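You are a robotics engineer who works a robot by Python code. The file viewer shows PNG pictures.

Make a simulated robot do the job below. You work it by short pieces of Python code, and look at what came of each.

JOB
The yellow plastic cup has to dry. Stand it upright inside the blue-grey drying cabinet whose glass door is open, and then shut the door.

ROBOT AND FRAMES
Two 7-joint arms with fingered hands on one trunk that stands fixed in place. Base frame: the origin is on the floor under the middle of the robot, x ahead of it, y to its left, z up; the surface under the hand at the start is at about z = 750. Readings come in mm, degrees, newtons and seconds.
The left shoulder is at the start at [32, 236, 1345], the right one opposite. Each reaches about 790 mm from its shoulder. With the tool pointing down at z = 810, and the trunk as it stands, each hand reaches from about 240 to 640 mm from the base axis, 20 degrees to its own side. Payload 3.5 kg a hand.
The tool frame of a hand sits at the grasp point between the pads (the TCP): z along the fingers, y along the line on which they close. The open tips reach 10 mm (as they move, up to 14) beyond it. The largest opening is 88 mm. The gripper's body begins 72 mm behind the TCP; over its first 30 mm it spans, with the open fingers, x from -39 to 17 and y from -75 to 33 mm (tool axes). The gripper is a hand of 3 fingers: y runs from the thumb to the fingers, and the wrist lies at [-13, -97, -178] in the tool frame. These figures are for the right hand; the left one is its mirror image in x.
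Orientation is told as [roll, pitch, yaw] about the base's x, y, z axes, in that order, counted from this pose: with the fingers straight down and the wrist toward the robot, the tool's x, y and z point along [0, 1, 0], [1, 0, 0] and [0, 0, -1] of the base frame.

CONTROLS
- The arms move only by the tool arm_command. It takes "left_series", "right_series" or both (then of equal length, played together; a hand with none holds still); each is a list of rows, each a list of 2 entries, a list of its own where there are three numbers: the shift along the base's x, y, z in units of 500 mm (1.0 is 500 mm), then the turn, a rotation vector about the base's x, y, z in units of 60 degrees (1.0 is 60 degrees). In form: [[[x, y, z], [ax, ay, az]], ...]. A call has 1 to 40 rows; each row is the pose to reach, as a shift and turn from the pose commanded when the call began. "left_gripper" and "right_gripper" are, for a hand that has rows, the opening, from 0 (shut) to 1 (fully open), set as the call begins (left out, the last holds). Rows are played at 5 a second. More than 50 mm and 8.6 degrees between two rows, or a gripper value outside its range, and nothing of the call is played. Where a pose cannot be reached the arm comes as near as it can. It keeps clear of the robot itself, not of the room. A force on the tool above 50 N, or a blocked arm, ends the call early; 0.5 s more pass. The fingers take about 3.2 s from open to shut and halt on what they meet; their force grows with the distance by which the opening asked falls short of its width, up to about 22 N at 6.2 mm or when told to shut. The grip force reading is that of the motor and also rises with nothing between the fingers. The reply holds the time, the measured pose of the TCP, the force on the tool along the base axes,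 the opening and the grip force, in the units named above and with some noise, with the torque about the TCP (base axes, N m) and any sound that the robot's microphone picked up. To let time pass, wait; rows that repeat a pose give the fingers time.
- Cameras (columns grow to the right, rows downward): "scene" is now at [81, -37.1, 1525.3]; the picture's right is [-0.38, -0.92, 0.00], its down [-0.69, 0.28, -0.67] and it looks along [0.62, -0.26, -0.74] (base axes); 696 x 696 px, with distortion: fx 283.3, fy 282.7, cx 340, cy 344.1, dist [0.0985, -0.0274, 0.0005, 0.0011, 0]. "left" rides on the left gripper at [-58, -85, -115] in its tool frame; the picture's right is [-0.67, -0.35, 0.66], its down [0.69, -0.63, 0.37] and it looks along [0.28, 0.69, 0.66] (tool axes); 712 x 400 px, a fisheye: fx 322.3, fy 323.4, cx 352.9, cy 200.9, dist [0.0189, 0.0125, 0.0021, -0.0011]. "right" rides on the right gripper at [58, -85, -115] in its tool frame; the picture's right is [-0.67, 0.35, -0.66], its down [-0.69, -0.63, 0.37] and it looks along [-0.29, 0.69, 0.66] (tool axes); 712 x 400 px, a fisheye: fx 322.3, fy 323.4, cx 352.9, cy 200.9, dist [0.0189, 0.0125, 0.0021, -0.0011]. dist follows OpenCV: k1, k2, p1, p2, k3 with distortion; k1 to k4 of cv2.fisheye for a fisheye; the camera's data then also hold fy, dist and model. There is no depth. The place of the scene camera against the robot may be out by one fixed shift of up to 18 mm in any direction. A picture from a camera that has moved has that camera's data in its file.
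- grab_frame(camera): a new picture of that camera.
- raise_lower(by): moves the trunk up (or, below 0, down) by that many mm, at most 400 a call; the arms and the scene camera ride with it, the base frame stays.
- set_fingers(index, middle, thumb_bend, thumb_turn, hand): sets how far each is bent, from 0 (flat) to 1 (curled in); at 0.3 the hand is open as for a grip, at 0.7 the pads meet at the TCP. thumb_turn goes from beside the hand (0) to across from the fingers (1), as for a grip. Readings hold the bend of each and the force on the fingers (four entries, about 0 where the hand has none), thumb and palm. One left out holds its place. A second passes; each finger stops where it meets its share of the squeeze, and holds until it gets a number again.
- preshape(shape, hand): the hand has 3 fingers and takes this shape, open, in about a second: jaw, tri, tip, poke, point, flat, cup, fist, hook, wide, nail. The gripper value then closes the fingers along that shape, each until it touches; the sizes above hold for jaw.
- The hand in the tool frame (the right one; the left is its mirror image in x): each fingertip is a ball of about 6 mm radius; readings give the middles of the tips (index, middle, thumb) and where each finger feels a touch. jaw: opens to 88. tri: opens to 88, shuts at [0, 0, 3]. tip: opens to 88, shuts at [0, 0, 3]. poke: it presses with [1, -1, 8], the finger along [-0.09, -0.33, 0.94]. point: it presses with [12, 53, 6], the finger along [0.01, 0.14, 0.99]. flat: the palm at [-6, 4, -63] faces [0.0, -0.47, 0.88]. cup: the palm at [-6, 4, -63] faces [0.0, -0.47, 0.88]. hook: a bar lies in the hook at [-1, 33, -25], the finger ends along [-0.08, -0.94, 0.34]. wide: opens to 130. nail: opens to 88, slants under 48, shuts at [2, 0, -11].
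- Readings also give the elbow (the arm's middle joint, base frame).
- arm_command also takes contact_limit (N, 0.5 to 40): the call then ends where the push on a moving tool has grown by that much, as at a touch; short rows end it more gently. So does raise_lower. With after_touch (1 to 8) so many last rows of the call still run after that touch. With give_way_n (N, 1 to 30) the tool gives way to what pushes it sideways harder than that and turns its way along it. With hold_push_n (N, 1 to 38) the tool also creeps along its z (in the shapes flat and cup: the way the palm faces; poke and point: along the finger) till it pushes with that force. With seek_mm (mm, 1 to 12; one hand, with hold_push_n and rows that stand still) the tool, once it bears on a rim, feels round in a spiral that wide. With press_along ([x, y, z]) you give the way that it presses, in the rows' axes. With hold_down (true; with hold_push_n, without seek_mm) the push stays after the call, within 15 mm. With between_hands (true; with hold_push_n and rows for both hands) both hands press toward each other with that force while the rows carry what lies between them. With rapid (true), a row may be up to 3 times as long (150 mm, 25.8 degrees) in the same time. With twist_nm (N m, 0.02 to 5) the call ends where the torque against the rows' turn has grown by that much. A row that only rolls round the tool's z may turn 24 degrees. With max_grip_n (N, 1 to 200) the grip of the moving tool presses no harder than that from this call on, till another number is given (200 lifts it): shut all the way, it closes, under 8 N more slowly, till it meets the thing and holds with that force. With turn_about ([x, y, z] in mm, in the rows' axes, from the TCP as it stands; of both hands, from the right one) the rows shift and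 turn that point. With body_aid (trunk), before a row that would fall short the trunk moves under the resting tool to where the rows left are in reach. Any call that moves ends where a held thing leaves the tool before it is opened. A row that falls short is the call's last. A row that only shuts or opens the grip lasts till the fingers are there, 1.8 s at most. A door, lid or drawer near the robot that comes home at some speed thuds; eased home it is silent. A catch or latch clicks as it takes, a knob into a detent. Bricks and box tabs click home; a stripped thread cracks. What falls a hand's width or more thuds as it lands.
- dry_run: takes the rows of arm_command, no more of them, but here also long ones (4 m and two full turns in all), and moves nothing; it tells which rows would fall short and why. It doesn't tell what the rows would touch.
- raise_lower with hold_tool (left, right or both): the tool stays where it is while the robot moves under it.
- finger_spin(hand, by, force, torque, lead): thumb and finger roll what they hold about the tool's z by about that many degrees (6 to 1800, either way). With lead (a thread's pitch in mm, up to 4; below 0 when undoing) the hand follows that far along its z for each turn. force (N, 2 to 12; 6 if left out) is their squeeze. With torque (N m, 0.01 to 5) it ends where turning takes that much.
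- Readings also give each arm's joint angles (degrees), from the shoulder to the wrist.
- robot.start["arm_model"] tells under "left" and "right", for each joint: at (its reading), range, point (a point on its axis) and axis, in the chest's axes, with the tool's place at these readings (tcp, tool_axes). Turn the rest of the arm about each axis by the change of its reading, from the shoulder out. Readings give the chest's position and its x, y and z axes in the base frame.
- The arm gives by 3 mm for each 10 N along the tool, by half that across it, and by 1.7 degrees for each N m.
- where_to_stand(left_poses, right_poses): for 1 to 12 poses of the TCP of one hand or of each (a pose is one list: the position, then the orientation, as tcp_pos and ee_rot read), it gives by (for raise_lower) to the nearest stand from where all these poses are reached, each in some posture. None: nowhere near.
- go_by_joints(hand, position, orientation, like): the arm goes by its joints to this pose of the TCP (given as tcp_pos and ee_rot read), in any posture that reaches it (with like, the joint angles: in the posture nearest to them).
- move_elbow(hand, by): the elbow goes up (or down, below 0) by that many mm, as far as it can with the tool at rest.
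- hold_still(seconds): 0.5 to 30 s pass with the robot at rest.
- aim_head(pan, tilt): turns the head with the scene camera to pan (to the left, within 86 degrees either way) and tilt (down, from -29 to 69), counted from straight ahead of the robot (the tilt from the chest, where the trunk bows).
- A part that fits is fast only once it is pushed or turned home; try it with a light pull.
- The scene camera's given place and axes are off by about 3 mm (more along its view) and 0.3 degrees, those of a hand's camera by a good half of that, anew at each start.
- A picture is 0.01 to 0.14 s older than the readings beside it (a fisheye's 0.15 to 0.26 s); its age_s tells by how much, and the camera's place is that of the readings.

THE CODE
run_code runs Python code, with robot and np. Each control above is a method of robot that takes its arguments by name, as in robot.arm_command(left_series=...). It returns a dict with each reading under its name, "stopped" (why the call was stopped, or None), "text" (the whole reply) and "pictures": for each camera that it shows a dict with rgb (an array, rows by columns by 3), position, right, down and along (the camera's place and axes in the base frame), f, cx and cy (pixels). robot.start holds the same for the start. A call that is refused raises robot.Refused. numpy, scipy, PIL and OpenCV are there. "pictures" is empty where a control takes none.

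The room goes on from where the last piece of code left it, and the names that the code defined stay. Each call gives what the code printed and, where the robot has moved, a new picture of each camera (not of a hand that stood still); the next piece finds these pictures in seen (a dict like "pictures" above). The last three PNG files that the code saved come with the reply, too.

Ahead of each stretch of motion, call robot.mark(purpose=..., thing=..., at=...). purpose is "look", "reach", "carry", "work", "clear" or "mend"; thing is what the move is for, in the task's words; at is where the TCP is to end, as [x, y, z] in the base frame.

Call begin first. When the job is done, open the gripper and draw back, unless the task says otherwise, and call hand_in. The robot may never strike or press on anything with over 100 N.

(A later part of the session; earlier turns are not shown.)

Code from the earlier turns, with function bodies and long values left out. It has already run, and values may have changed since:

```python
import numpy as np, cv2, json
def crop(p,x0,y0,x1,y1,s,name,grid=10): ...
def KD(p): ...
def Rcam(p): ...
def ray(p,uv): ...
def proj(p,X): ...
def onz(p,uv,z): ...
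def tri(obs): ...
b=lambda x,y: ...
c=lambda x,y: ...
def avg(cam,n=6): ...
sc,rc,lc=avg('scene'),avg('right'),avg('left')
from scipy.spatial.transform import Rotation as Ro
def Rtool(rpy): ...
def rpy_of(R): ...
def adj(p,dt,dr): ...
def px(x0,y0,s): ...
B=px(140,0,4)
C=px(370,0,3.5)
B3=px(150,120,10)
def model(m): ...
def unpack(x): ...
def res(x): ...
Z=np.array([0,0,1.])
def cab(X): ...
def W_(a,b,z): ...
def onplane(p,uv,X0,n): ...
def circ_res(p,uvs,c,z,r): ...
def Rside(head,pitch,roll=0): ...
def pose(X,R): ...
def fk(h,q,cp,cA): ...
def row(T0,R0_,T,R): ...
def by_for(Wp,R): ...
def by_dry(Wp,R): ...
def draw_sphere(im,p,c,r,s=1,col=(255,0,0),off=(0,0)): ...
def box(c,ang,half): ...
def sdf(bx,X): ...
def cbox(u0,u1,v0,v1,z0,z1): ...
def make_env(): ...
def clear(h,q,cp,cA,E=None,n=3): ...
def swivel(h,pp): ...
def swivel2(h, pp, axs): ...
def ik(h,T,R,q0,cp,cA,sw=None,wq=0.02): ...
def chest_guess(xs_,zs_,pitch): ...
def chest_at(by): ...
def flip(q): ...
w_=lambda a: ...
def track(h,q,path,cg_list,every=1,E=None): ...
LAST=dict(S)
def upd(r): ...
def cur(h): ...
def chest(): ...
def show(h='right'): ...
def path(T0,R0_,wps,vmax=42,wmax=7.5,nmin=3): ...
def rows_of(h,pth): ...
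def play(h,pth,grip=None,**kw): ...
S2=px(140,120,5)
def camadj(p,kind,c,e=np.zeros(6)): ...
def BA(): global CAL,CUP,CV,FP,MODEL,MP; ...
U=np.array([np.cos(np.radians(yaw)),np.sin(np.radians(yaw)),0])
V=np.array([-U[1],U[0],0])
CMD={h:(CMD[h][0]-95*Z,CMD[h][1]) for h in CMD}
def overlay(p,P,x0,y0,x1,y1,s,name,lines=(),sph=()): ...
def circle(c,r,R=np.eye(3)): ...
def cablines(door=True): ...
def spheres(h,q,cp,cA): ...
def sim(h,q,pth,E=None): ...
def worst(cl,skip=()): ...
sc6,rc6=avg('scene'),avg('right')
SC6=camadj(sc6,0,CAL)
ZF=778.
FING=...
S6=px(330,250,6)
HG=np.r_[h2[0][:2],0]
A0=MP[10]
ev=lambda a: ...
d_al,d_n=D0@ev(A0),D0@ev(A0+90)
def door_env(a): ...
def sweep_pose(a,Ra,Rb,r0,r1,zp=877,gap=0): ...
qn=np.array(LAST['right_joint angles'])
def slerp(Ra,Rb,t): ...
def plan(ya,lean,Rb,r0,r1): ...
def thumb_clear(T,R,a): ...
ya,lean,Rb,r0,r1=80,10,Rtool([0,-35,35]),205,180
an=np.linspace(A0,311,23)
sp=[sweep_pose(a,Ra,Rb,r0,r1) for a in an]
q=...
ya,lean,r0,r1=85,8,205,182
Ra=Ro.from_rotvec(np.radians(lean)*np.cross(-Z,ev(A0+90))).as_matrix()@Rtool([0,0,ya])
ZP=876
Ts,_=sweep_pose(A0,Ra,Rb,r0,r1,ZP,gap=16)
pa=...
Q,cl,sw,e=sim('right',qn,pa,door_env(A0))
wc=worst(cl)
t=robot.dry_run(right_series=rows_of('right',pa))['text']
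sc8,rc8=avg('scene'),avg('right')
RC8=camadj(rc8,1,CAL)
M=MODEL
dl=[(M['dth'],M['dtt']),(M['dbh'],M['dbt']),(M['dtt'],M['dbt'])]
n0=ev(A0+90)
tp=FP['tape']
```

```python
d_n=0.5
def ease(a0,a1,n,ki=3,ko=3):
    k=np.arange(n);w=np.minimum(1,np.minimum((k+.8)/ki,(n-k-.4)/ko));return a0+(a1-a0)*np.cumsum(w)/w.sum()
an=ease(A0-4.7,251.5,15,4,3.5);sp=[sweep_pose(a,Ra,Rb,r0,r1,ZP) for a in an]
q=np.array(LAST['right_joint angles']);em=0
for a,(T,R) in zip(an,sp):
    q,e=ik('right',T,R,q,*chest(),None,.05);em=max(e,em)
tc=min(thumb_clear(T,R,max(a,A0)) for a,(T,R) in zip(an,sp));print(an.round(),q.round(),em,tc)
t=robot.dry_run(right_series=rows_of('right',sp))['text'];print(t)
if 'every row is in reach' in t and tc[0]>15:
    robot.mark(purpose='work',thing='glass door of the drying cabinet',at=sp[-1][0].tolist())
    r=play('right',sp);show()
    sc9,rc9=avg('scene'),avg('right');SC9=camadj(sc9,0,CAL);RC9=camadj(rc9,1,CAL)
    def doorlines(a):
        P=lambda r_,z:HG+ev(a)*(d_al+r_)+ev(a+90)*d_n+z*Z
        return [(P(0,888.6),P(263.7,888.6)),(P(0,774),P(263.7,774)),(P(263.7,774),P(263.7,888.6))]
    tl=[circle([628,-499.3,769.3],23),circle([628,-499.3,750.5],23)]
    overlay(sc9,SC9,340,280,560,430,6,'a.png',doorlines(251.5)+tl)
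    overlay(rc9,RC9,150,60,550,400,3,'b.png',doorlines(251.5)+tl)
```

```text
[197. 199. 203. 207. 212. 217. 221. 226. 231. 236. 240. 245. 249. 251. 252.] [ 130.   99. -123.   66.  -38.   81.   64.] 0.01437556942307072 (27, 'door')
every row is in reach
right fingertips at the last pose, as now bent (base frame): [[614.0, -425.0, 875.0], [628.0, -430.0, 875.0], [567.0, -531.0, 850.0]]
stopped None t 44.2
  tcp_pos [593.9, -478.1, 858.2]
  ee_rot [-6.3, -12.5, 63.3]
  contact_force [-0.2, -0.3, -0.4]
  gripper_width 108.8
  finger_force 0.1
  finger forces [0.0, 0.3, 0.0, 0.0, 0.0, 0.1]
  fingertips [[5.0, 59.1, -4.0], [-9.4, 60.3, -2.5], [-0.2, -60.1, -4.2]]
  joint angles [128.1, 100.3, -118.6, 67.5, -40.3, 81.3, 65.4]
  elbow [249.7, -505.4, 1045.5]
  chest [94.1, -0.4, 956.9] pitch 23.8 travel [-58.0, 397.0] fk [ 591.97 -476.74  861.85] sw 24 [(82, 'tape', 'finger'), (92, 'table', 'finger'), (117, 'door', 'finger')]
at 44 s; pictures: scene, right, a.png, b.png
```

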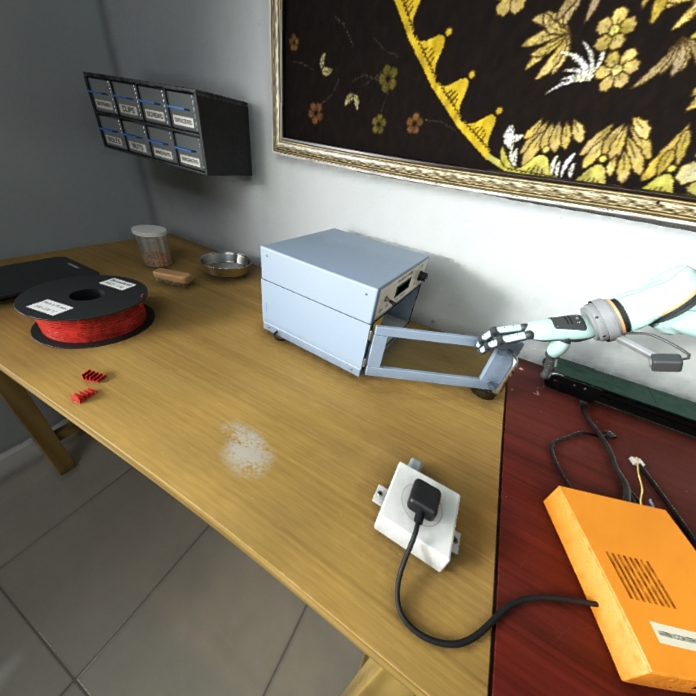

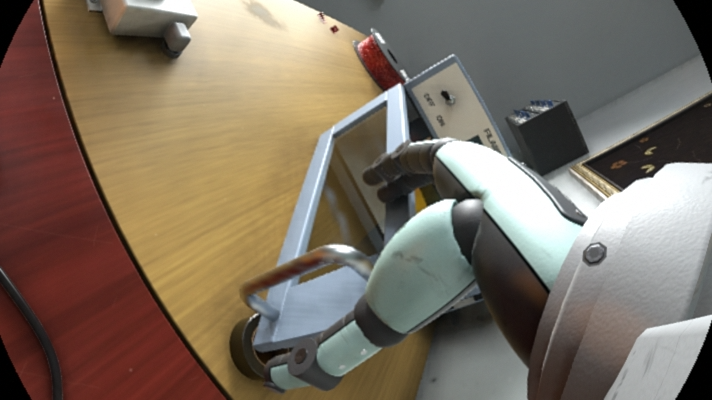

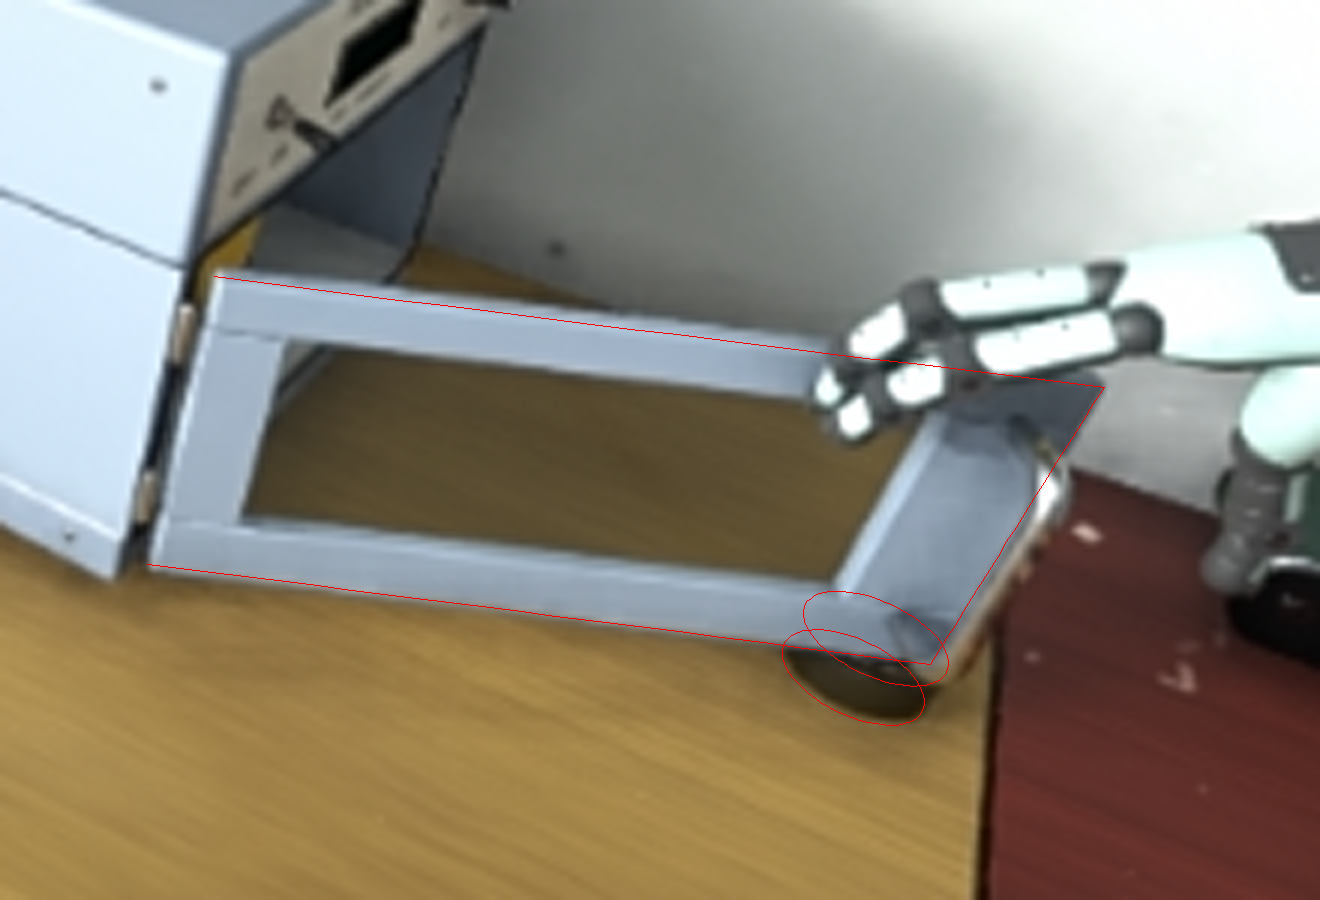

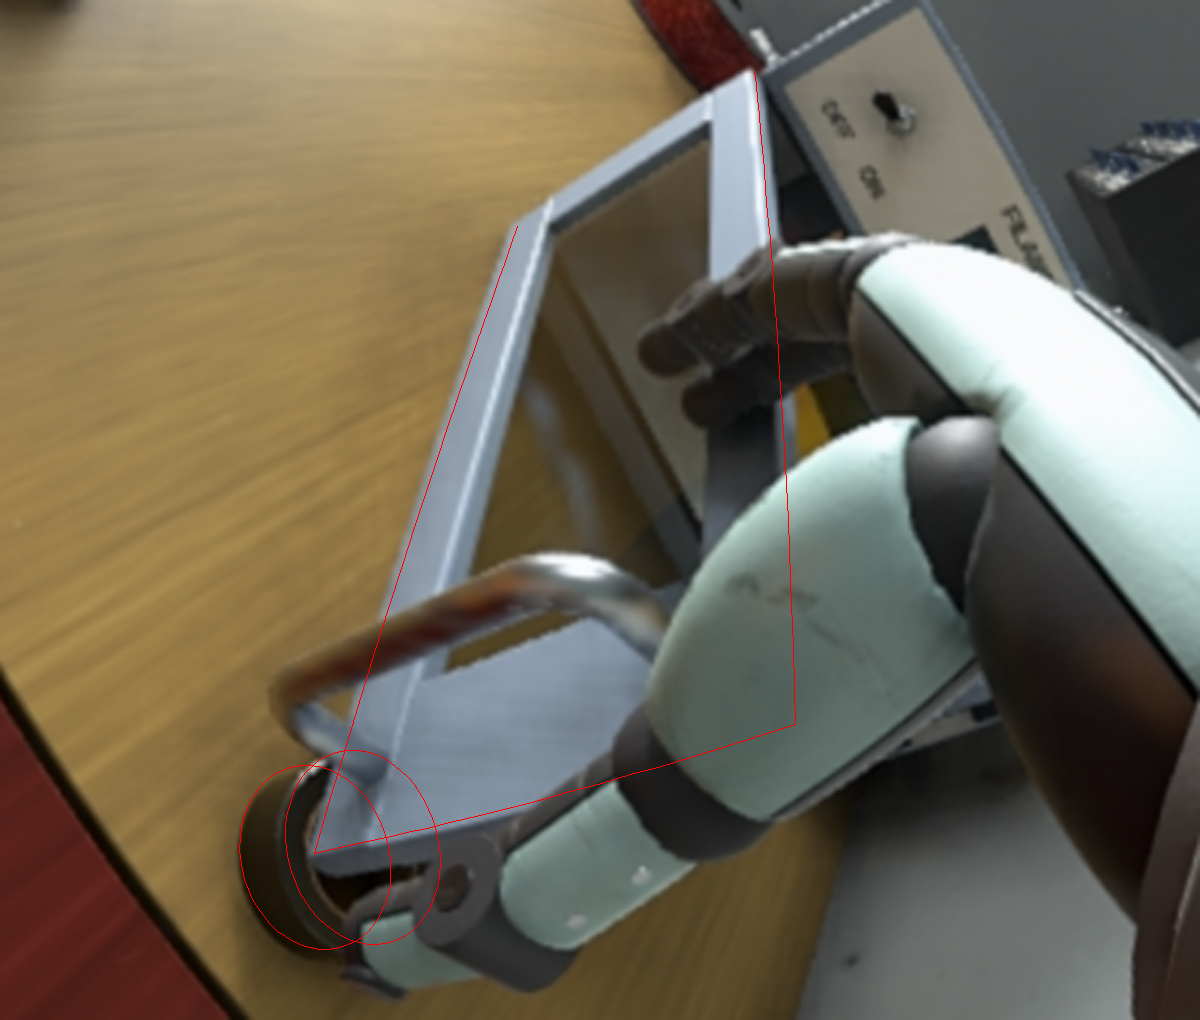

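```python
an=ease(251.5,305.5,15,3,4.5);sp=[sweep_pose(a,Ra,Rb,r0,r1,ZP) for a in an]
q=np.array(LAST['right_joint angles']);em=0;cl=[]
for a,(T,R) in zip(an,sp):
    q,e=ik('right',T,R,q,*chest(),None,.05);em=max(e,em);cl.append(clear('right',q,*chest(),E=door_env(a),n=20))
tc=min(thumb_clear(T,R,a) for a,(T,R) in zip(an,sp));print(q.round(),em,tc,worst(cl))
t=robot.dry_run(right_series=rows_of('right',sp))['text'];print(t)
if 'every row is in reach' in t and tc[0]>15:
    robot.mark(purpose='work',thing='glass door of the drying cabinet',at=sweep_pose(310,Ra,Rb,r0,r1,ZP)[0].tolist())
    r=play('right',sp);show();print([l for l in r['text'].split('\n') if not l.startswith(('left','right'))])
    if r['stopped'] is None:
        sp2=[sweep_pose(a,Ra,Rb,r0,r1,ZP) for a in np.arange(306.3,313.6,.75)]
        r=play('right',sp2,contact_limit=6);print('\n'.join(l for l in r['text'].split('\n') if not l.startswith('left')))
        T,R=cur('right');print([cab(T+R@np.array(t_)) for t_ in LAST['right_fingertips']])
```

```text
[ 107.   78. -108.   47.    1.   56.   72.] 0.011352506681372592 (38, 'handle') [(-1, 'door', 'finger'), (23, 'top', 'finger'), (26, 'handle', 'finger'), (28, 'knob', 'finger'), (44, 'tape', 'finger')]
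every row is in reach
right fingertips at the last pose, as now bent (base frame): [[791.0, -395.0, 875.0], [801.0, -404.0, 874.0], [715.0, -460.0, 810.0]]
stopped None t 47.5
  tcp_pos [756.0, -430.1, 839.2]
  ee_rot [-1.1, -32.7, 38.1]
  contact_force [0.3, 0.0, 0.3]
  gripper_width 108.8
  finger_force 0.0
  finger forces [0.0, 0.1, 0.0, 0.0, 0.1, 0.1]
  fingertips [[5.0, 59.1, -4.0], [-9.9, 60.1, -2.9], [-0.2, -60.1, -4.2]]
  joint angles [108.5, 78.4, -109.1, 48.0, 1.8, 55.8, 71.7]
  elbow [349.1, -460.2, 1000.5]
  chest [95.1, -0.3, 957.7] pitch 23.8 travel [-58.0, 397.0] fk [ 755.44 -427.92  842.47] sw 34 [(23, 'top', 'finger'), (29, 'knob', 'finger'), (52, 'table', 'finger')]
['clock: 47.5', 'trunk travel left (down, up): [-58.0, 397.0]', 'chest position: [95.1, -0.3, 957.7]', 'chest axes: [[0.9153, 0.0001, -0.4028], [0.0, 1.0, 0.0002], [0.4028, -0.0002, 0.9153]]', 'head pan, tilt: [-18.0, 12.0]']
clock: 49.5
right_tcp_pos: [763.7, -419.4, 838.4]
right_ee_rot: [0.1, -34.9, 35.6]
right_contact_force: [-5.3, -3.2, 0.7]
right_moment: [0.1, -0.2, 0.06]
right_gripper_width: 107.8
right_finger_force: 0.1
right_shape: wide
right_bend: [0.25, 0.23, 0.0, 1.0]
right_finger forces: [4.6, 1.0, 0.0, 0.1, 0.1, 0.0]
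right_fingertips: [[4.7, 58.2, -3.5], [-8.8, 59.9, -3.2], [-0.2, -60.1, -4.2]]
right_touch: [[7.9, 63.7, 1.1], [-4.7, 63.5, 4.9], -]
right_joint angles: [107.1, 78.0, -106.8, 49.7, 5.2, 51.7, 72.1]
right_elbow: [353.5, -460.0, 997.5]
right joints allow a turn about the tool's z of: [60.0, -10.0]
trunk travel left (down, up): [-59.0, 396.0]
chest position: [94.7, -1.0, 958.6]
chest axes: [[0.9157, 0.0003, -0.4019], [0.0, 1.0, 0.0008], [0.4019, -0.0007, 0.9157]]
head pan, tilt: [-18.0, 12.0]
heard: click
stopped in row 7 (right hand): the force on the tool changed by as much as was asked; the commanded pose now lies on the row's line, as far along as the tool got
[array([170.85, -19.7 , 874.58]), array([184.44, -19.39, 875.28]), array([ 166.62, -117.15,  807.46])]
at 49 s; pictures: scene, right
```

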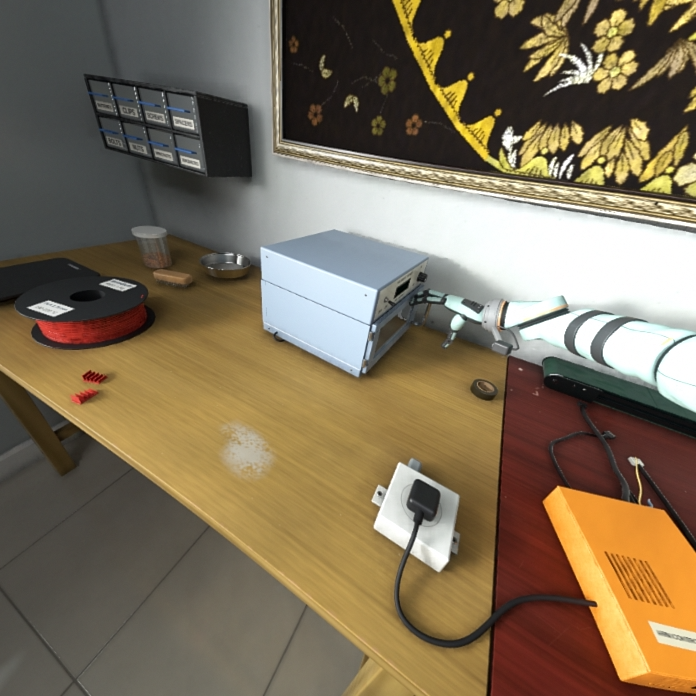

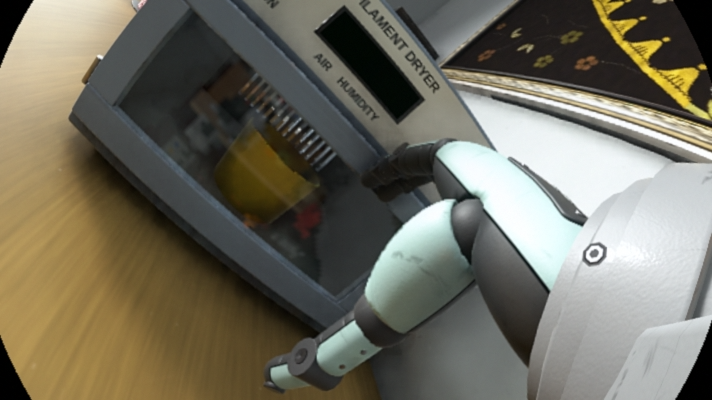

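```python
scA,rcA=avg('scene',8),avg('right',8);SCA=camadj(scA,0,CAL);RCA=camadj(rcA,1,CAL)
g=dict(rcA);g['rgb']=(255*(rcA['rgb']/255.)**.65).astype(np.uint8)
overlay(g,RCA,50,0,520,380,3,'a.png',doorlines(311))
overlay(scA,SCA,350,250,450,385,9,'b.png',doorlines(311))
overlay(scA,SCA,350,250,450,385,9,'c.png',[])
```

```text
at 49 s; pictures: a.png, b.png, c.png
```

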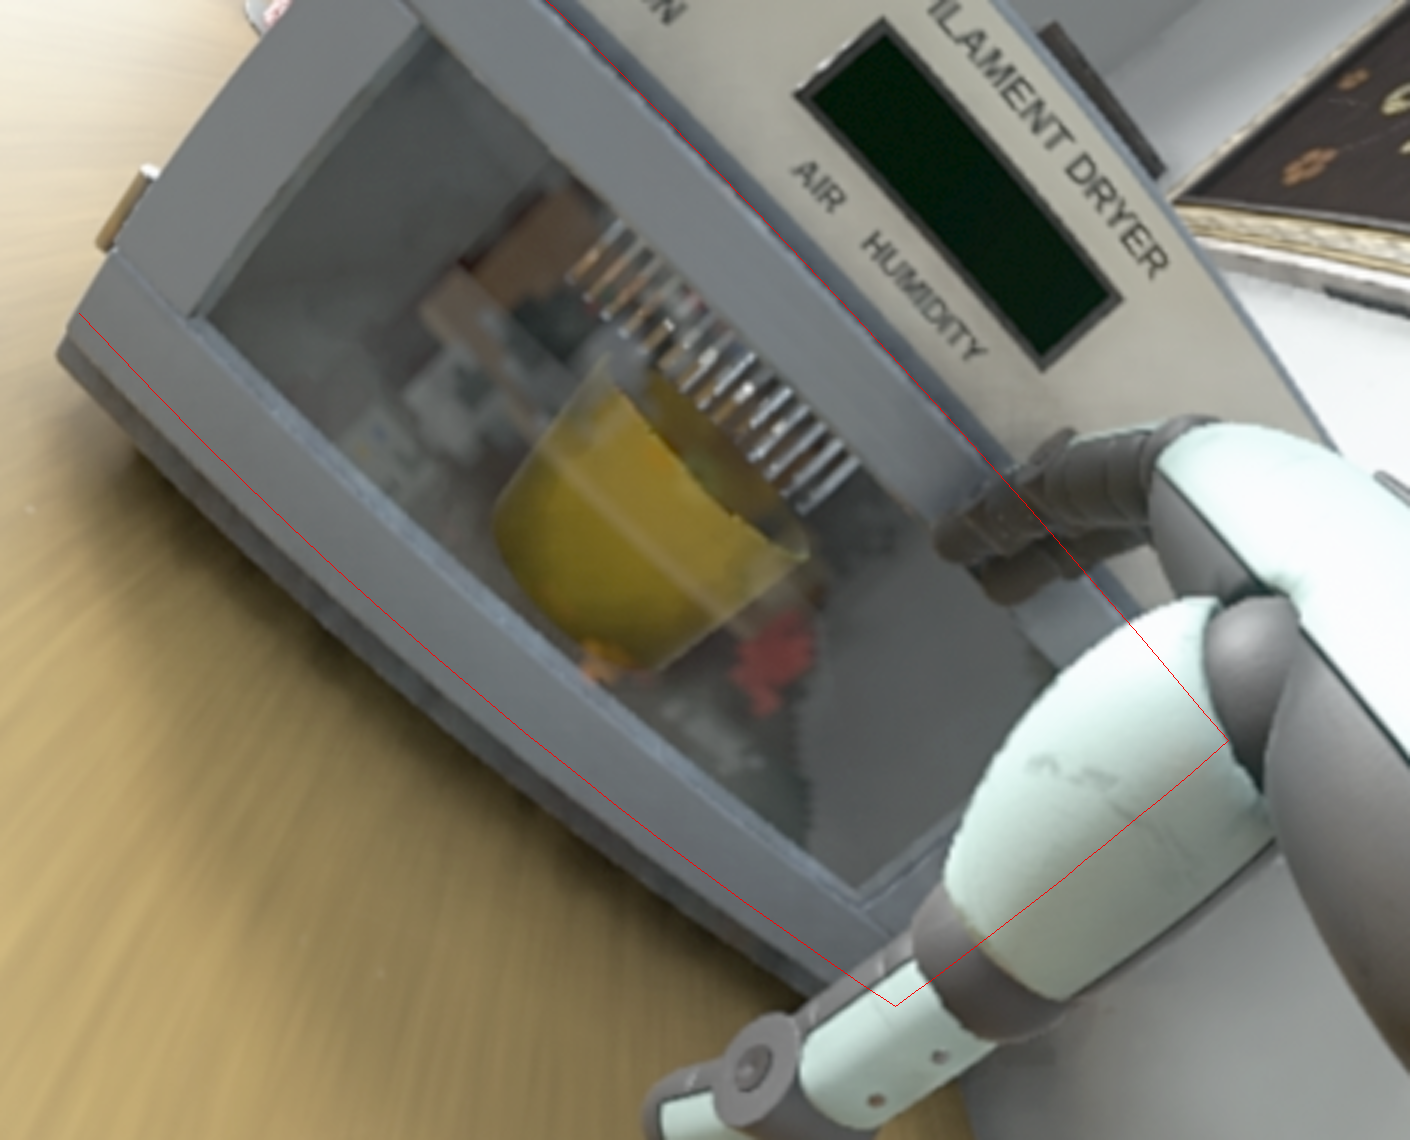

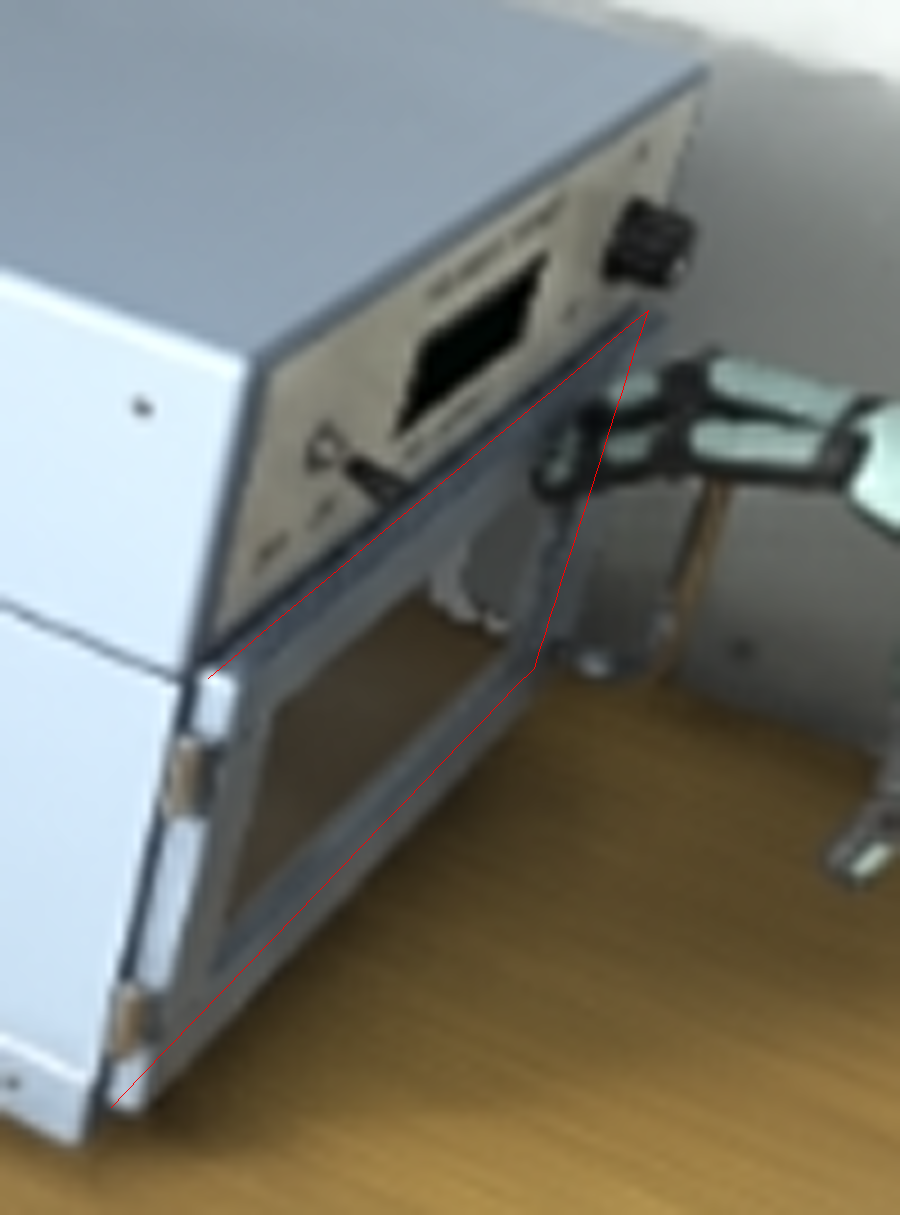

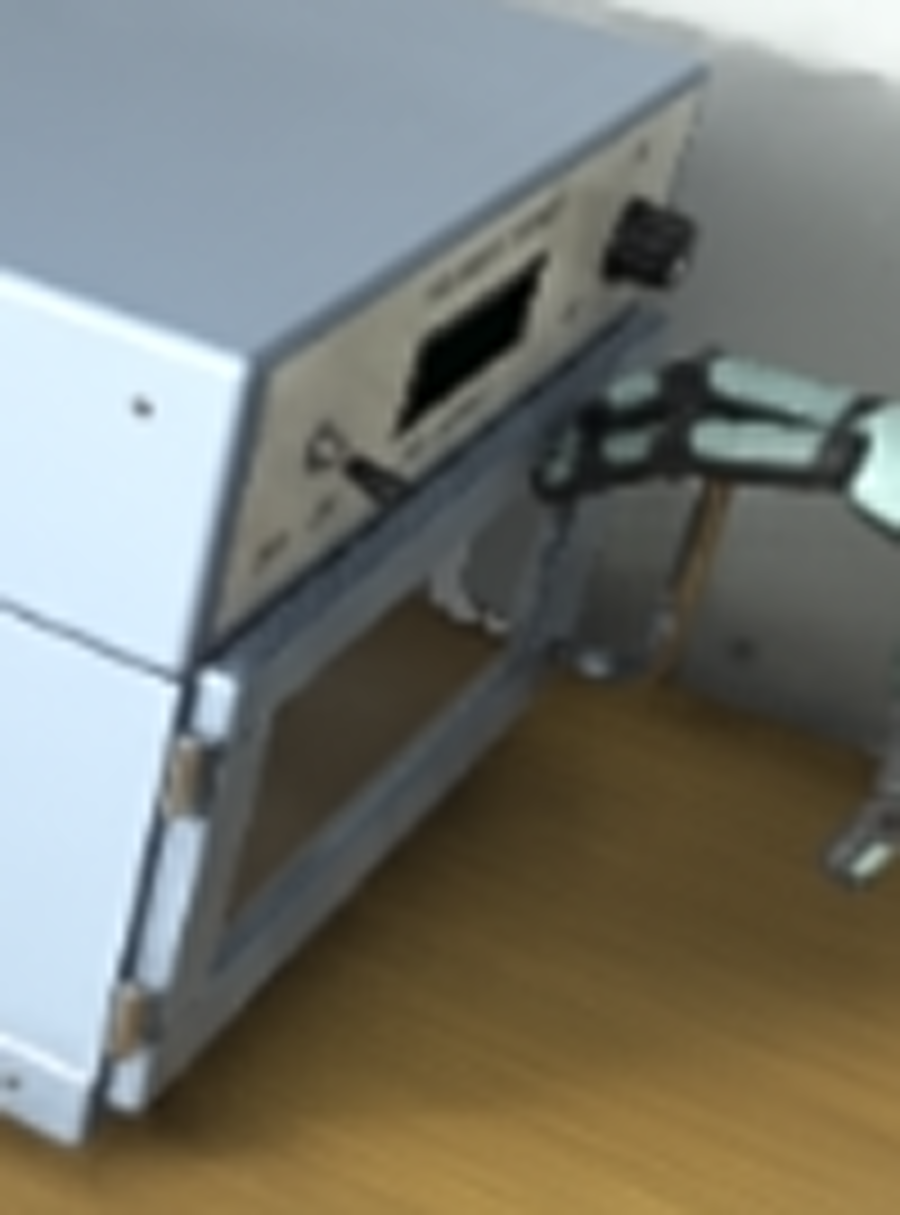

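```python
T0,Rn=CMD['right'];Te=T0-115*V-20*U+75*Z
pe=path(T0,Rn,[(T0-40*V+8*Z,Rn),(Te,Rn)],vmax=28)
Q,cl,sw,e=sim('right',np.array(LAST['right_joint angles']),pe,door_env(309.5));print(e,Q[-1].round(),worst(cl[1:]))
t=robot.dry_run(right_series=rows_of('right',pe))['text'];print(t)
if 'every row is in reach' in t:
    robot.mark(purpose='clear',thing='glass door of the drying cabinet',at=Te.tolist())
    r=play('right',pe);show();print([l for l in r['text'].split('\n') if 'heard' in l])
    scB,rcB=avg('scene',8),avg('right',8);SCB=camadj(scB,0,CAL);RCB=camadj(rcB,1,CAL)
    g=dict(rcB);g['rgb']=(255*(rcB['rgb']/255.)**.7).astype(np.uint8)
    overlay(g,RCB,130,60,450,380,3.5,'a.png',[circle(W_(137,68,ZF),34),circle(W_(137,68,ZF+56),39.5)])
    overlay(scB,SCB,350,250,450,385,9,'b.png',doorlines(311))
    overlay(scB,SCB,240,210,540,420,4,'c.png',cablines(False)+tl)
```

```text
0.01531143350583639 [ 118.  101. -109.   68.  -10.   55.   80.] [(26, 'door', 'finger'), (36, 'knob', 'finger'), (36, 'top', 'finger'), (46, 'handle', 'finger'), (49, 'table', 'finger')]
every row is in reach
right fingertips at the last pose, as now bent (base frame): [[700.0, -448.0, 949.0], [710.0, -458.0, 950.0], [624.0, -508.0, 883.0]]
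stopped None t 51.5
  tcp_pos [667.2, -477.5, 911.7]
  ee_rot [0.2, -34.5, 35.4]
  contact_force [0.5, 0.7, 1.0]
  gripper_width 108.7
  finger_force 0.0
  finger forces [0.2, 0.0, 0.1, 0.1, 0.1, 0.1]
  fingertips [[4.8, 58.6, -4.1], [-8.8, 59.9, -3.2], [-0.2, -60.1, -4.2]]
  joint angles [118.5, 101.0, -108.2, 68.7, -10.9, 54.5, 81.3]
  elbow [250.7, -511.5, 1037.8]
  chest [94.6, -0.7, 958.7] pitch 23.7 travel [-59.0, 396.0] fk [ 665.14 -476.39  915.43] sw 22 [(101, 'tape', 'finger'), (118, 'knob', 'finger'), (123, 'table', 'finger')]
[]
at 52 s; pictures: scene, right, a.png, b.png, c.png
```

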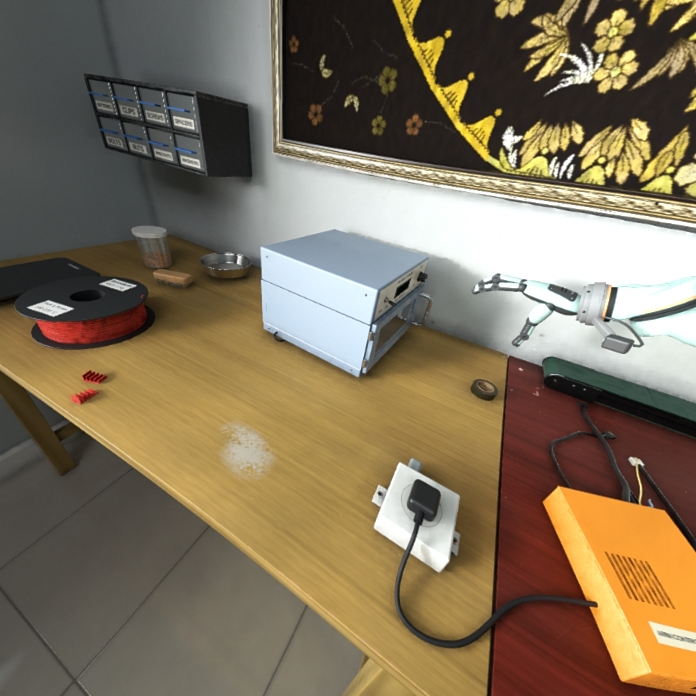

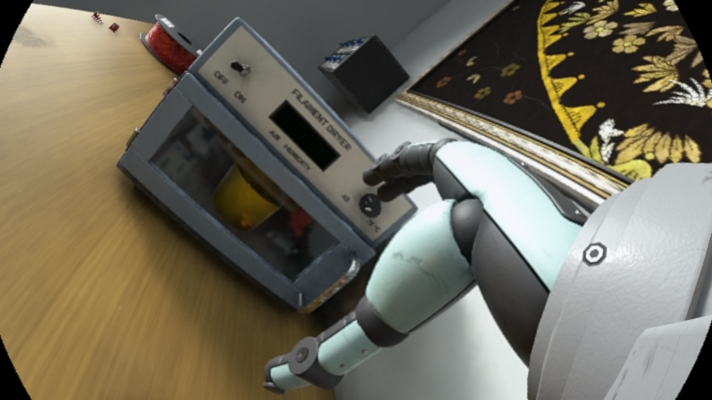

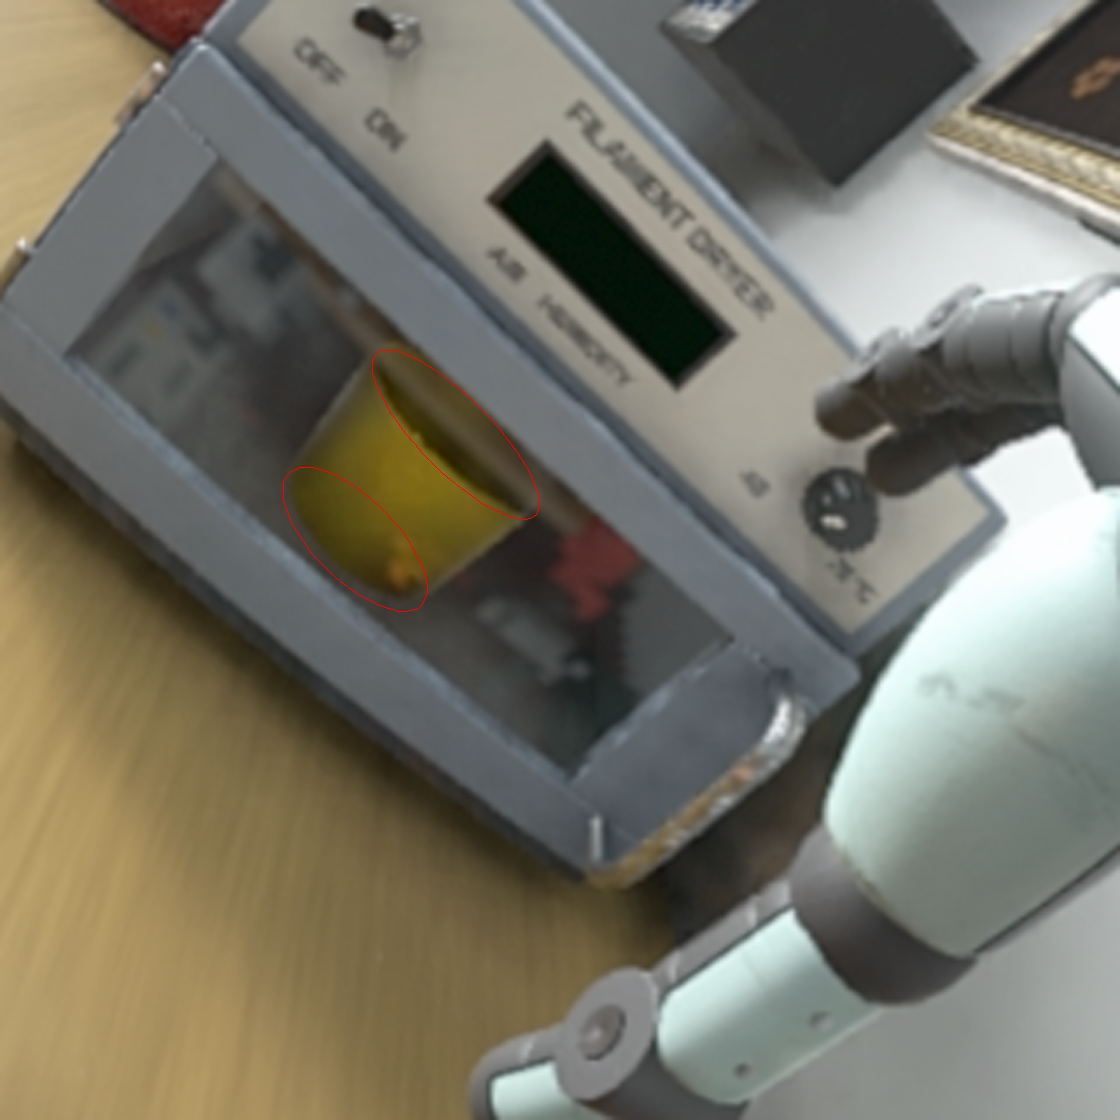

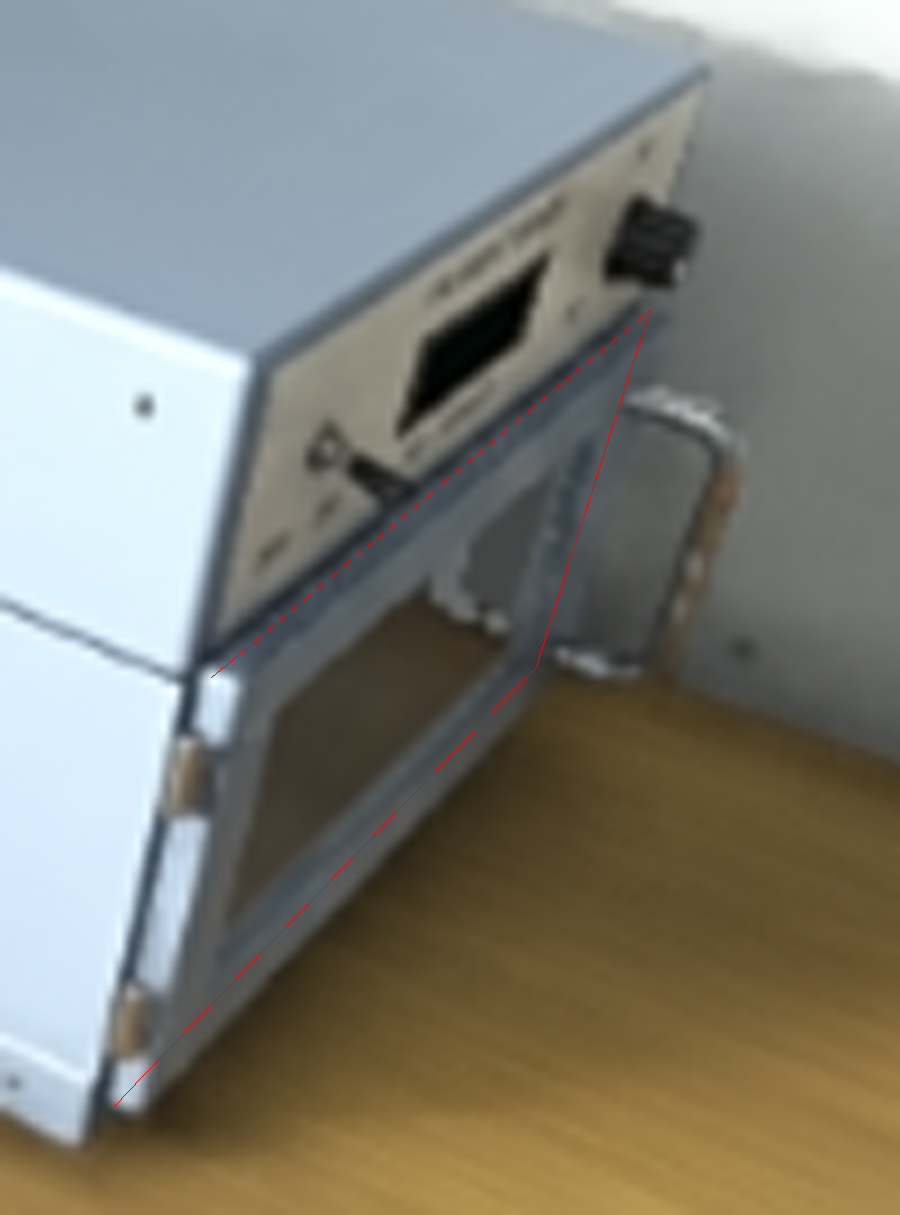

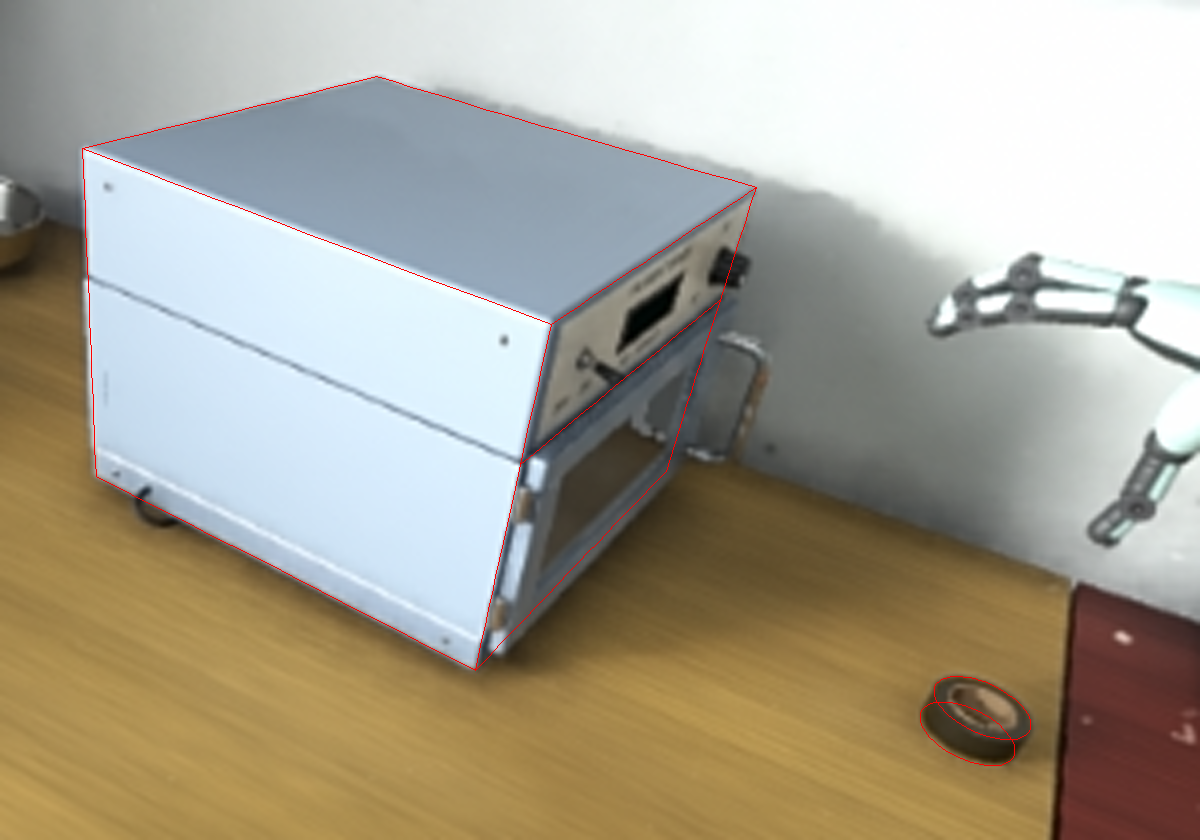

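Request:
hand_in()

```text
Handed in.
```

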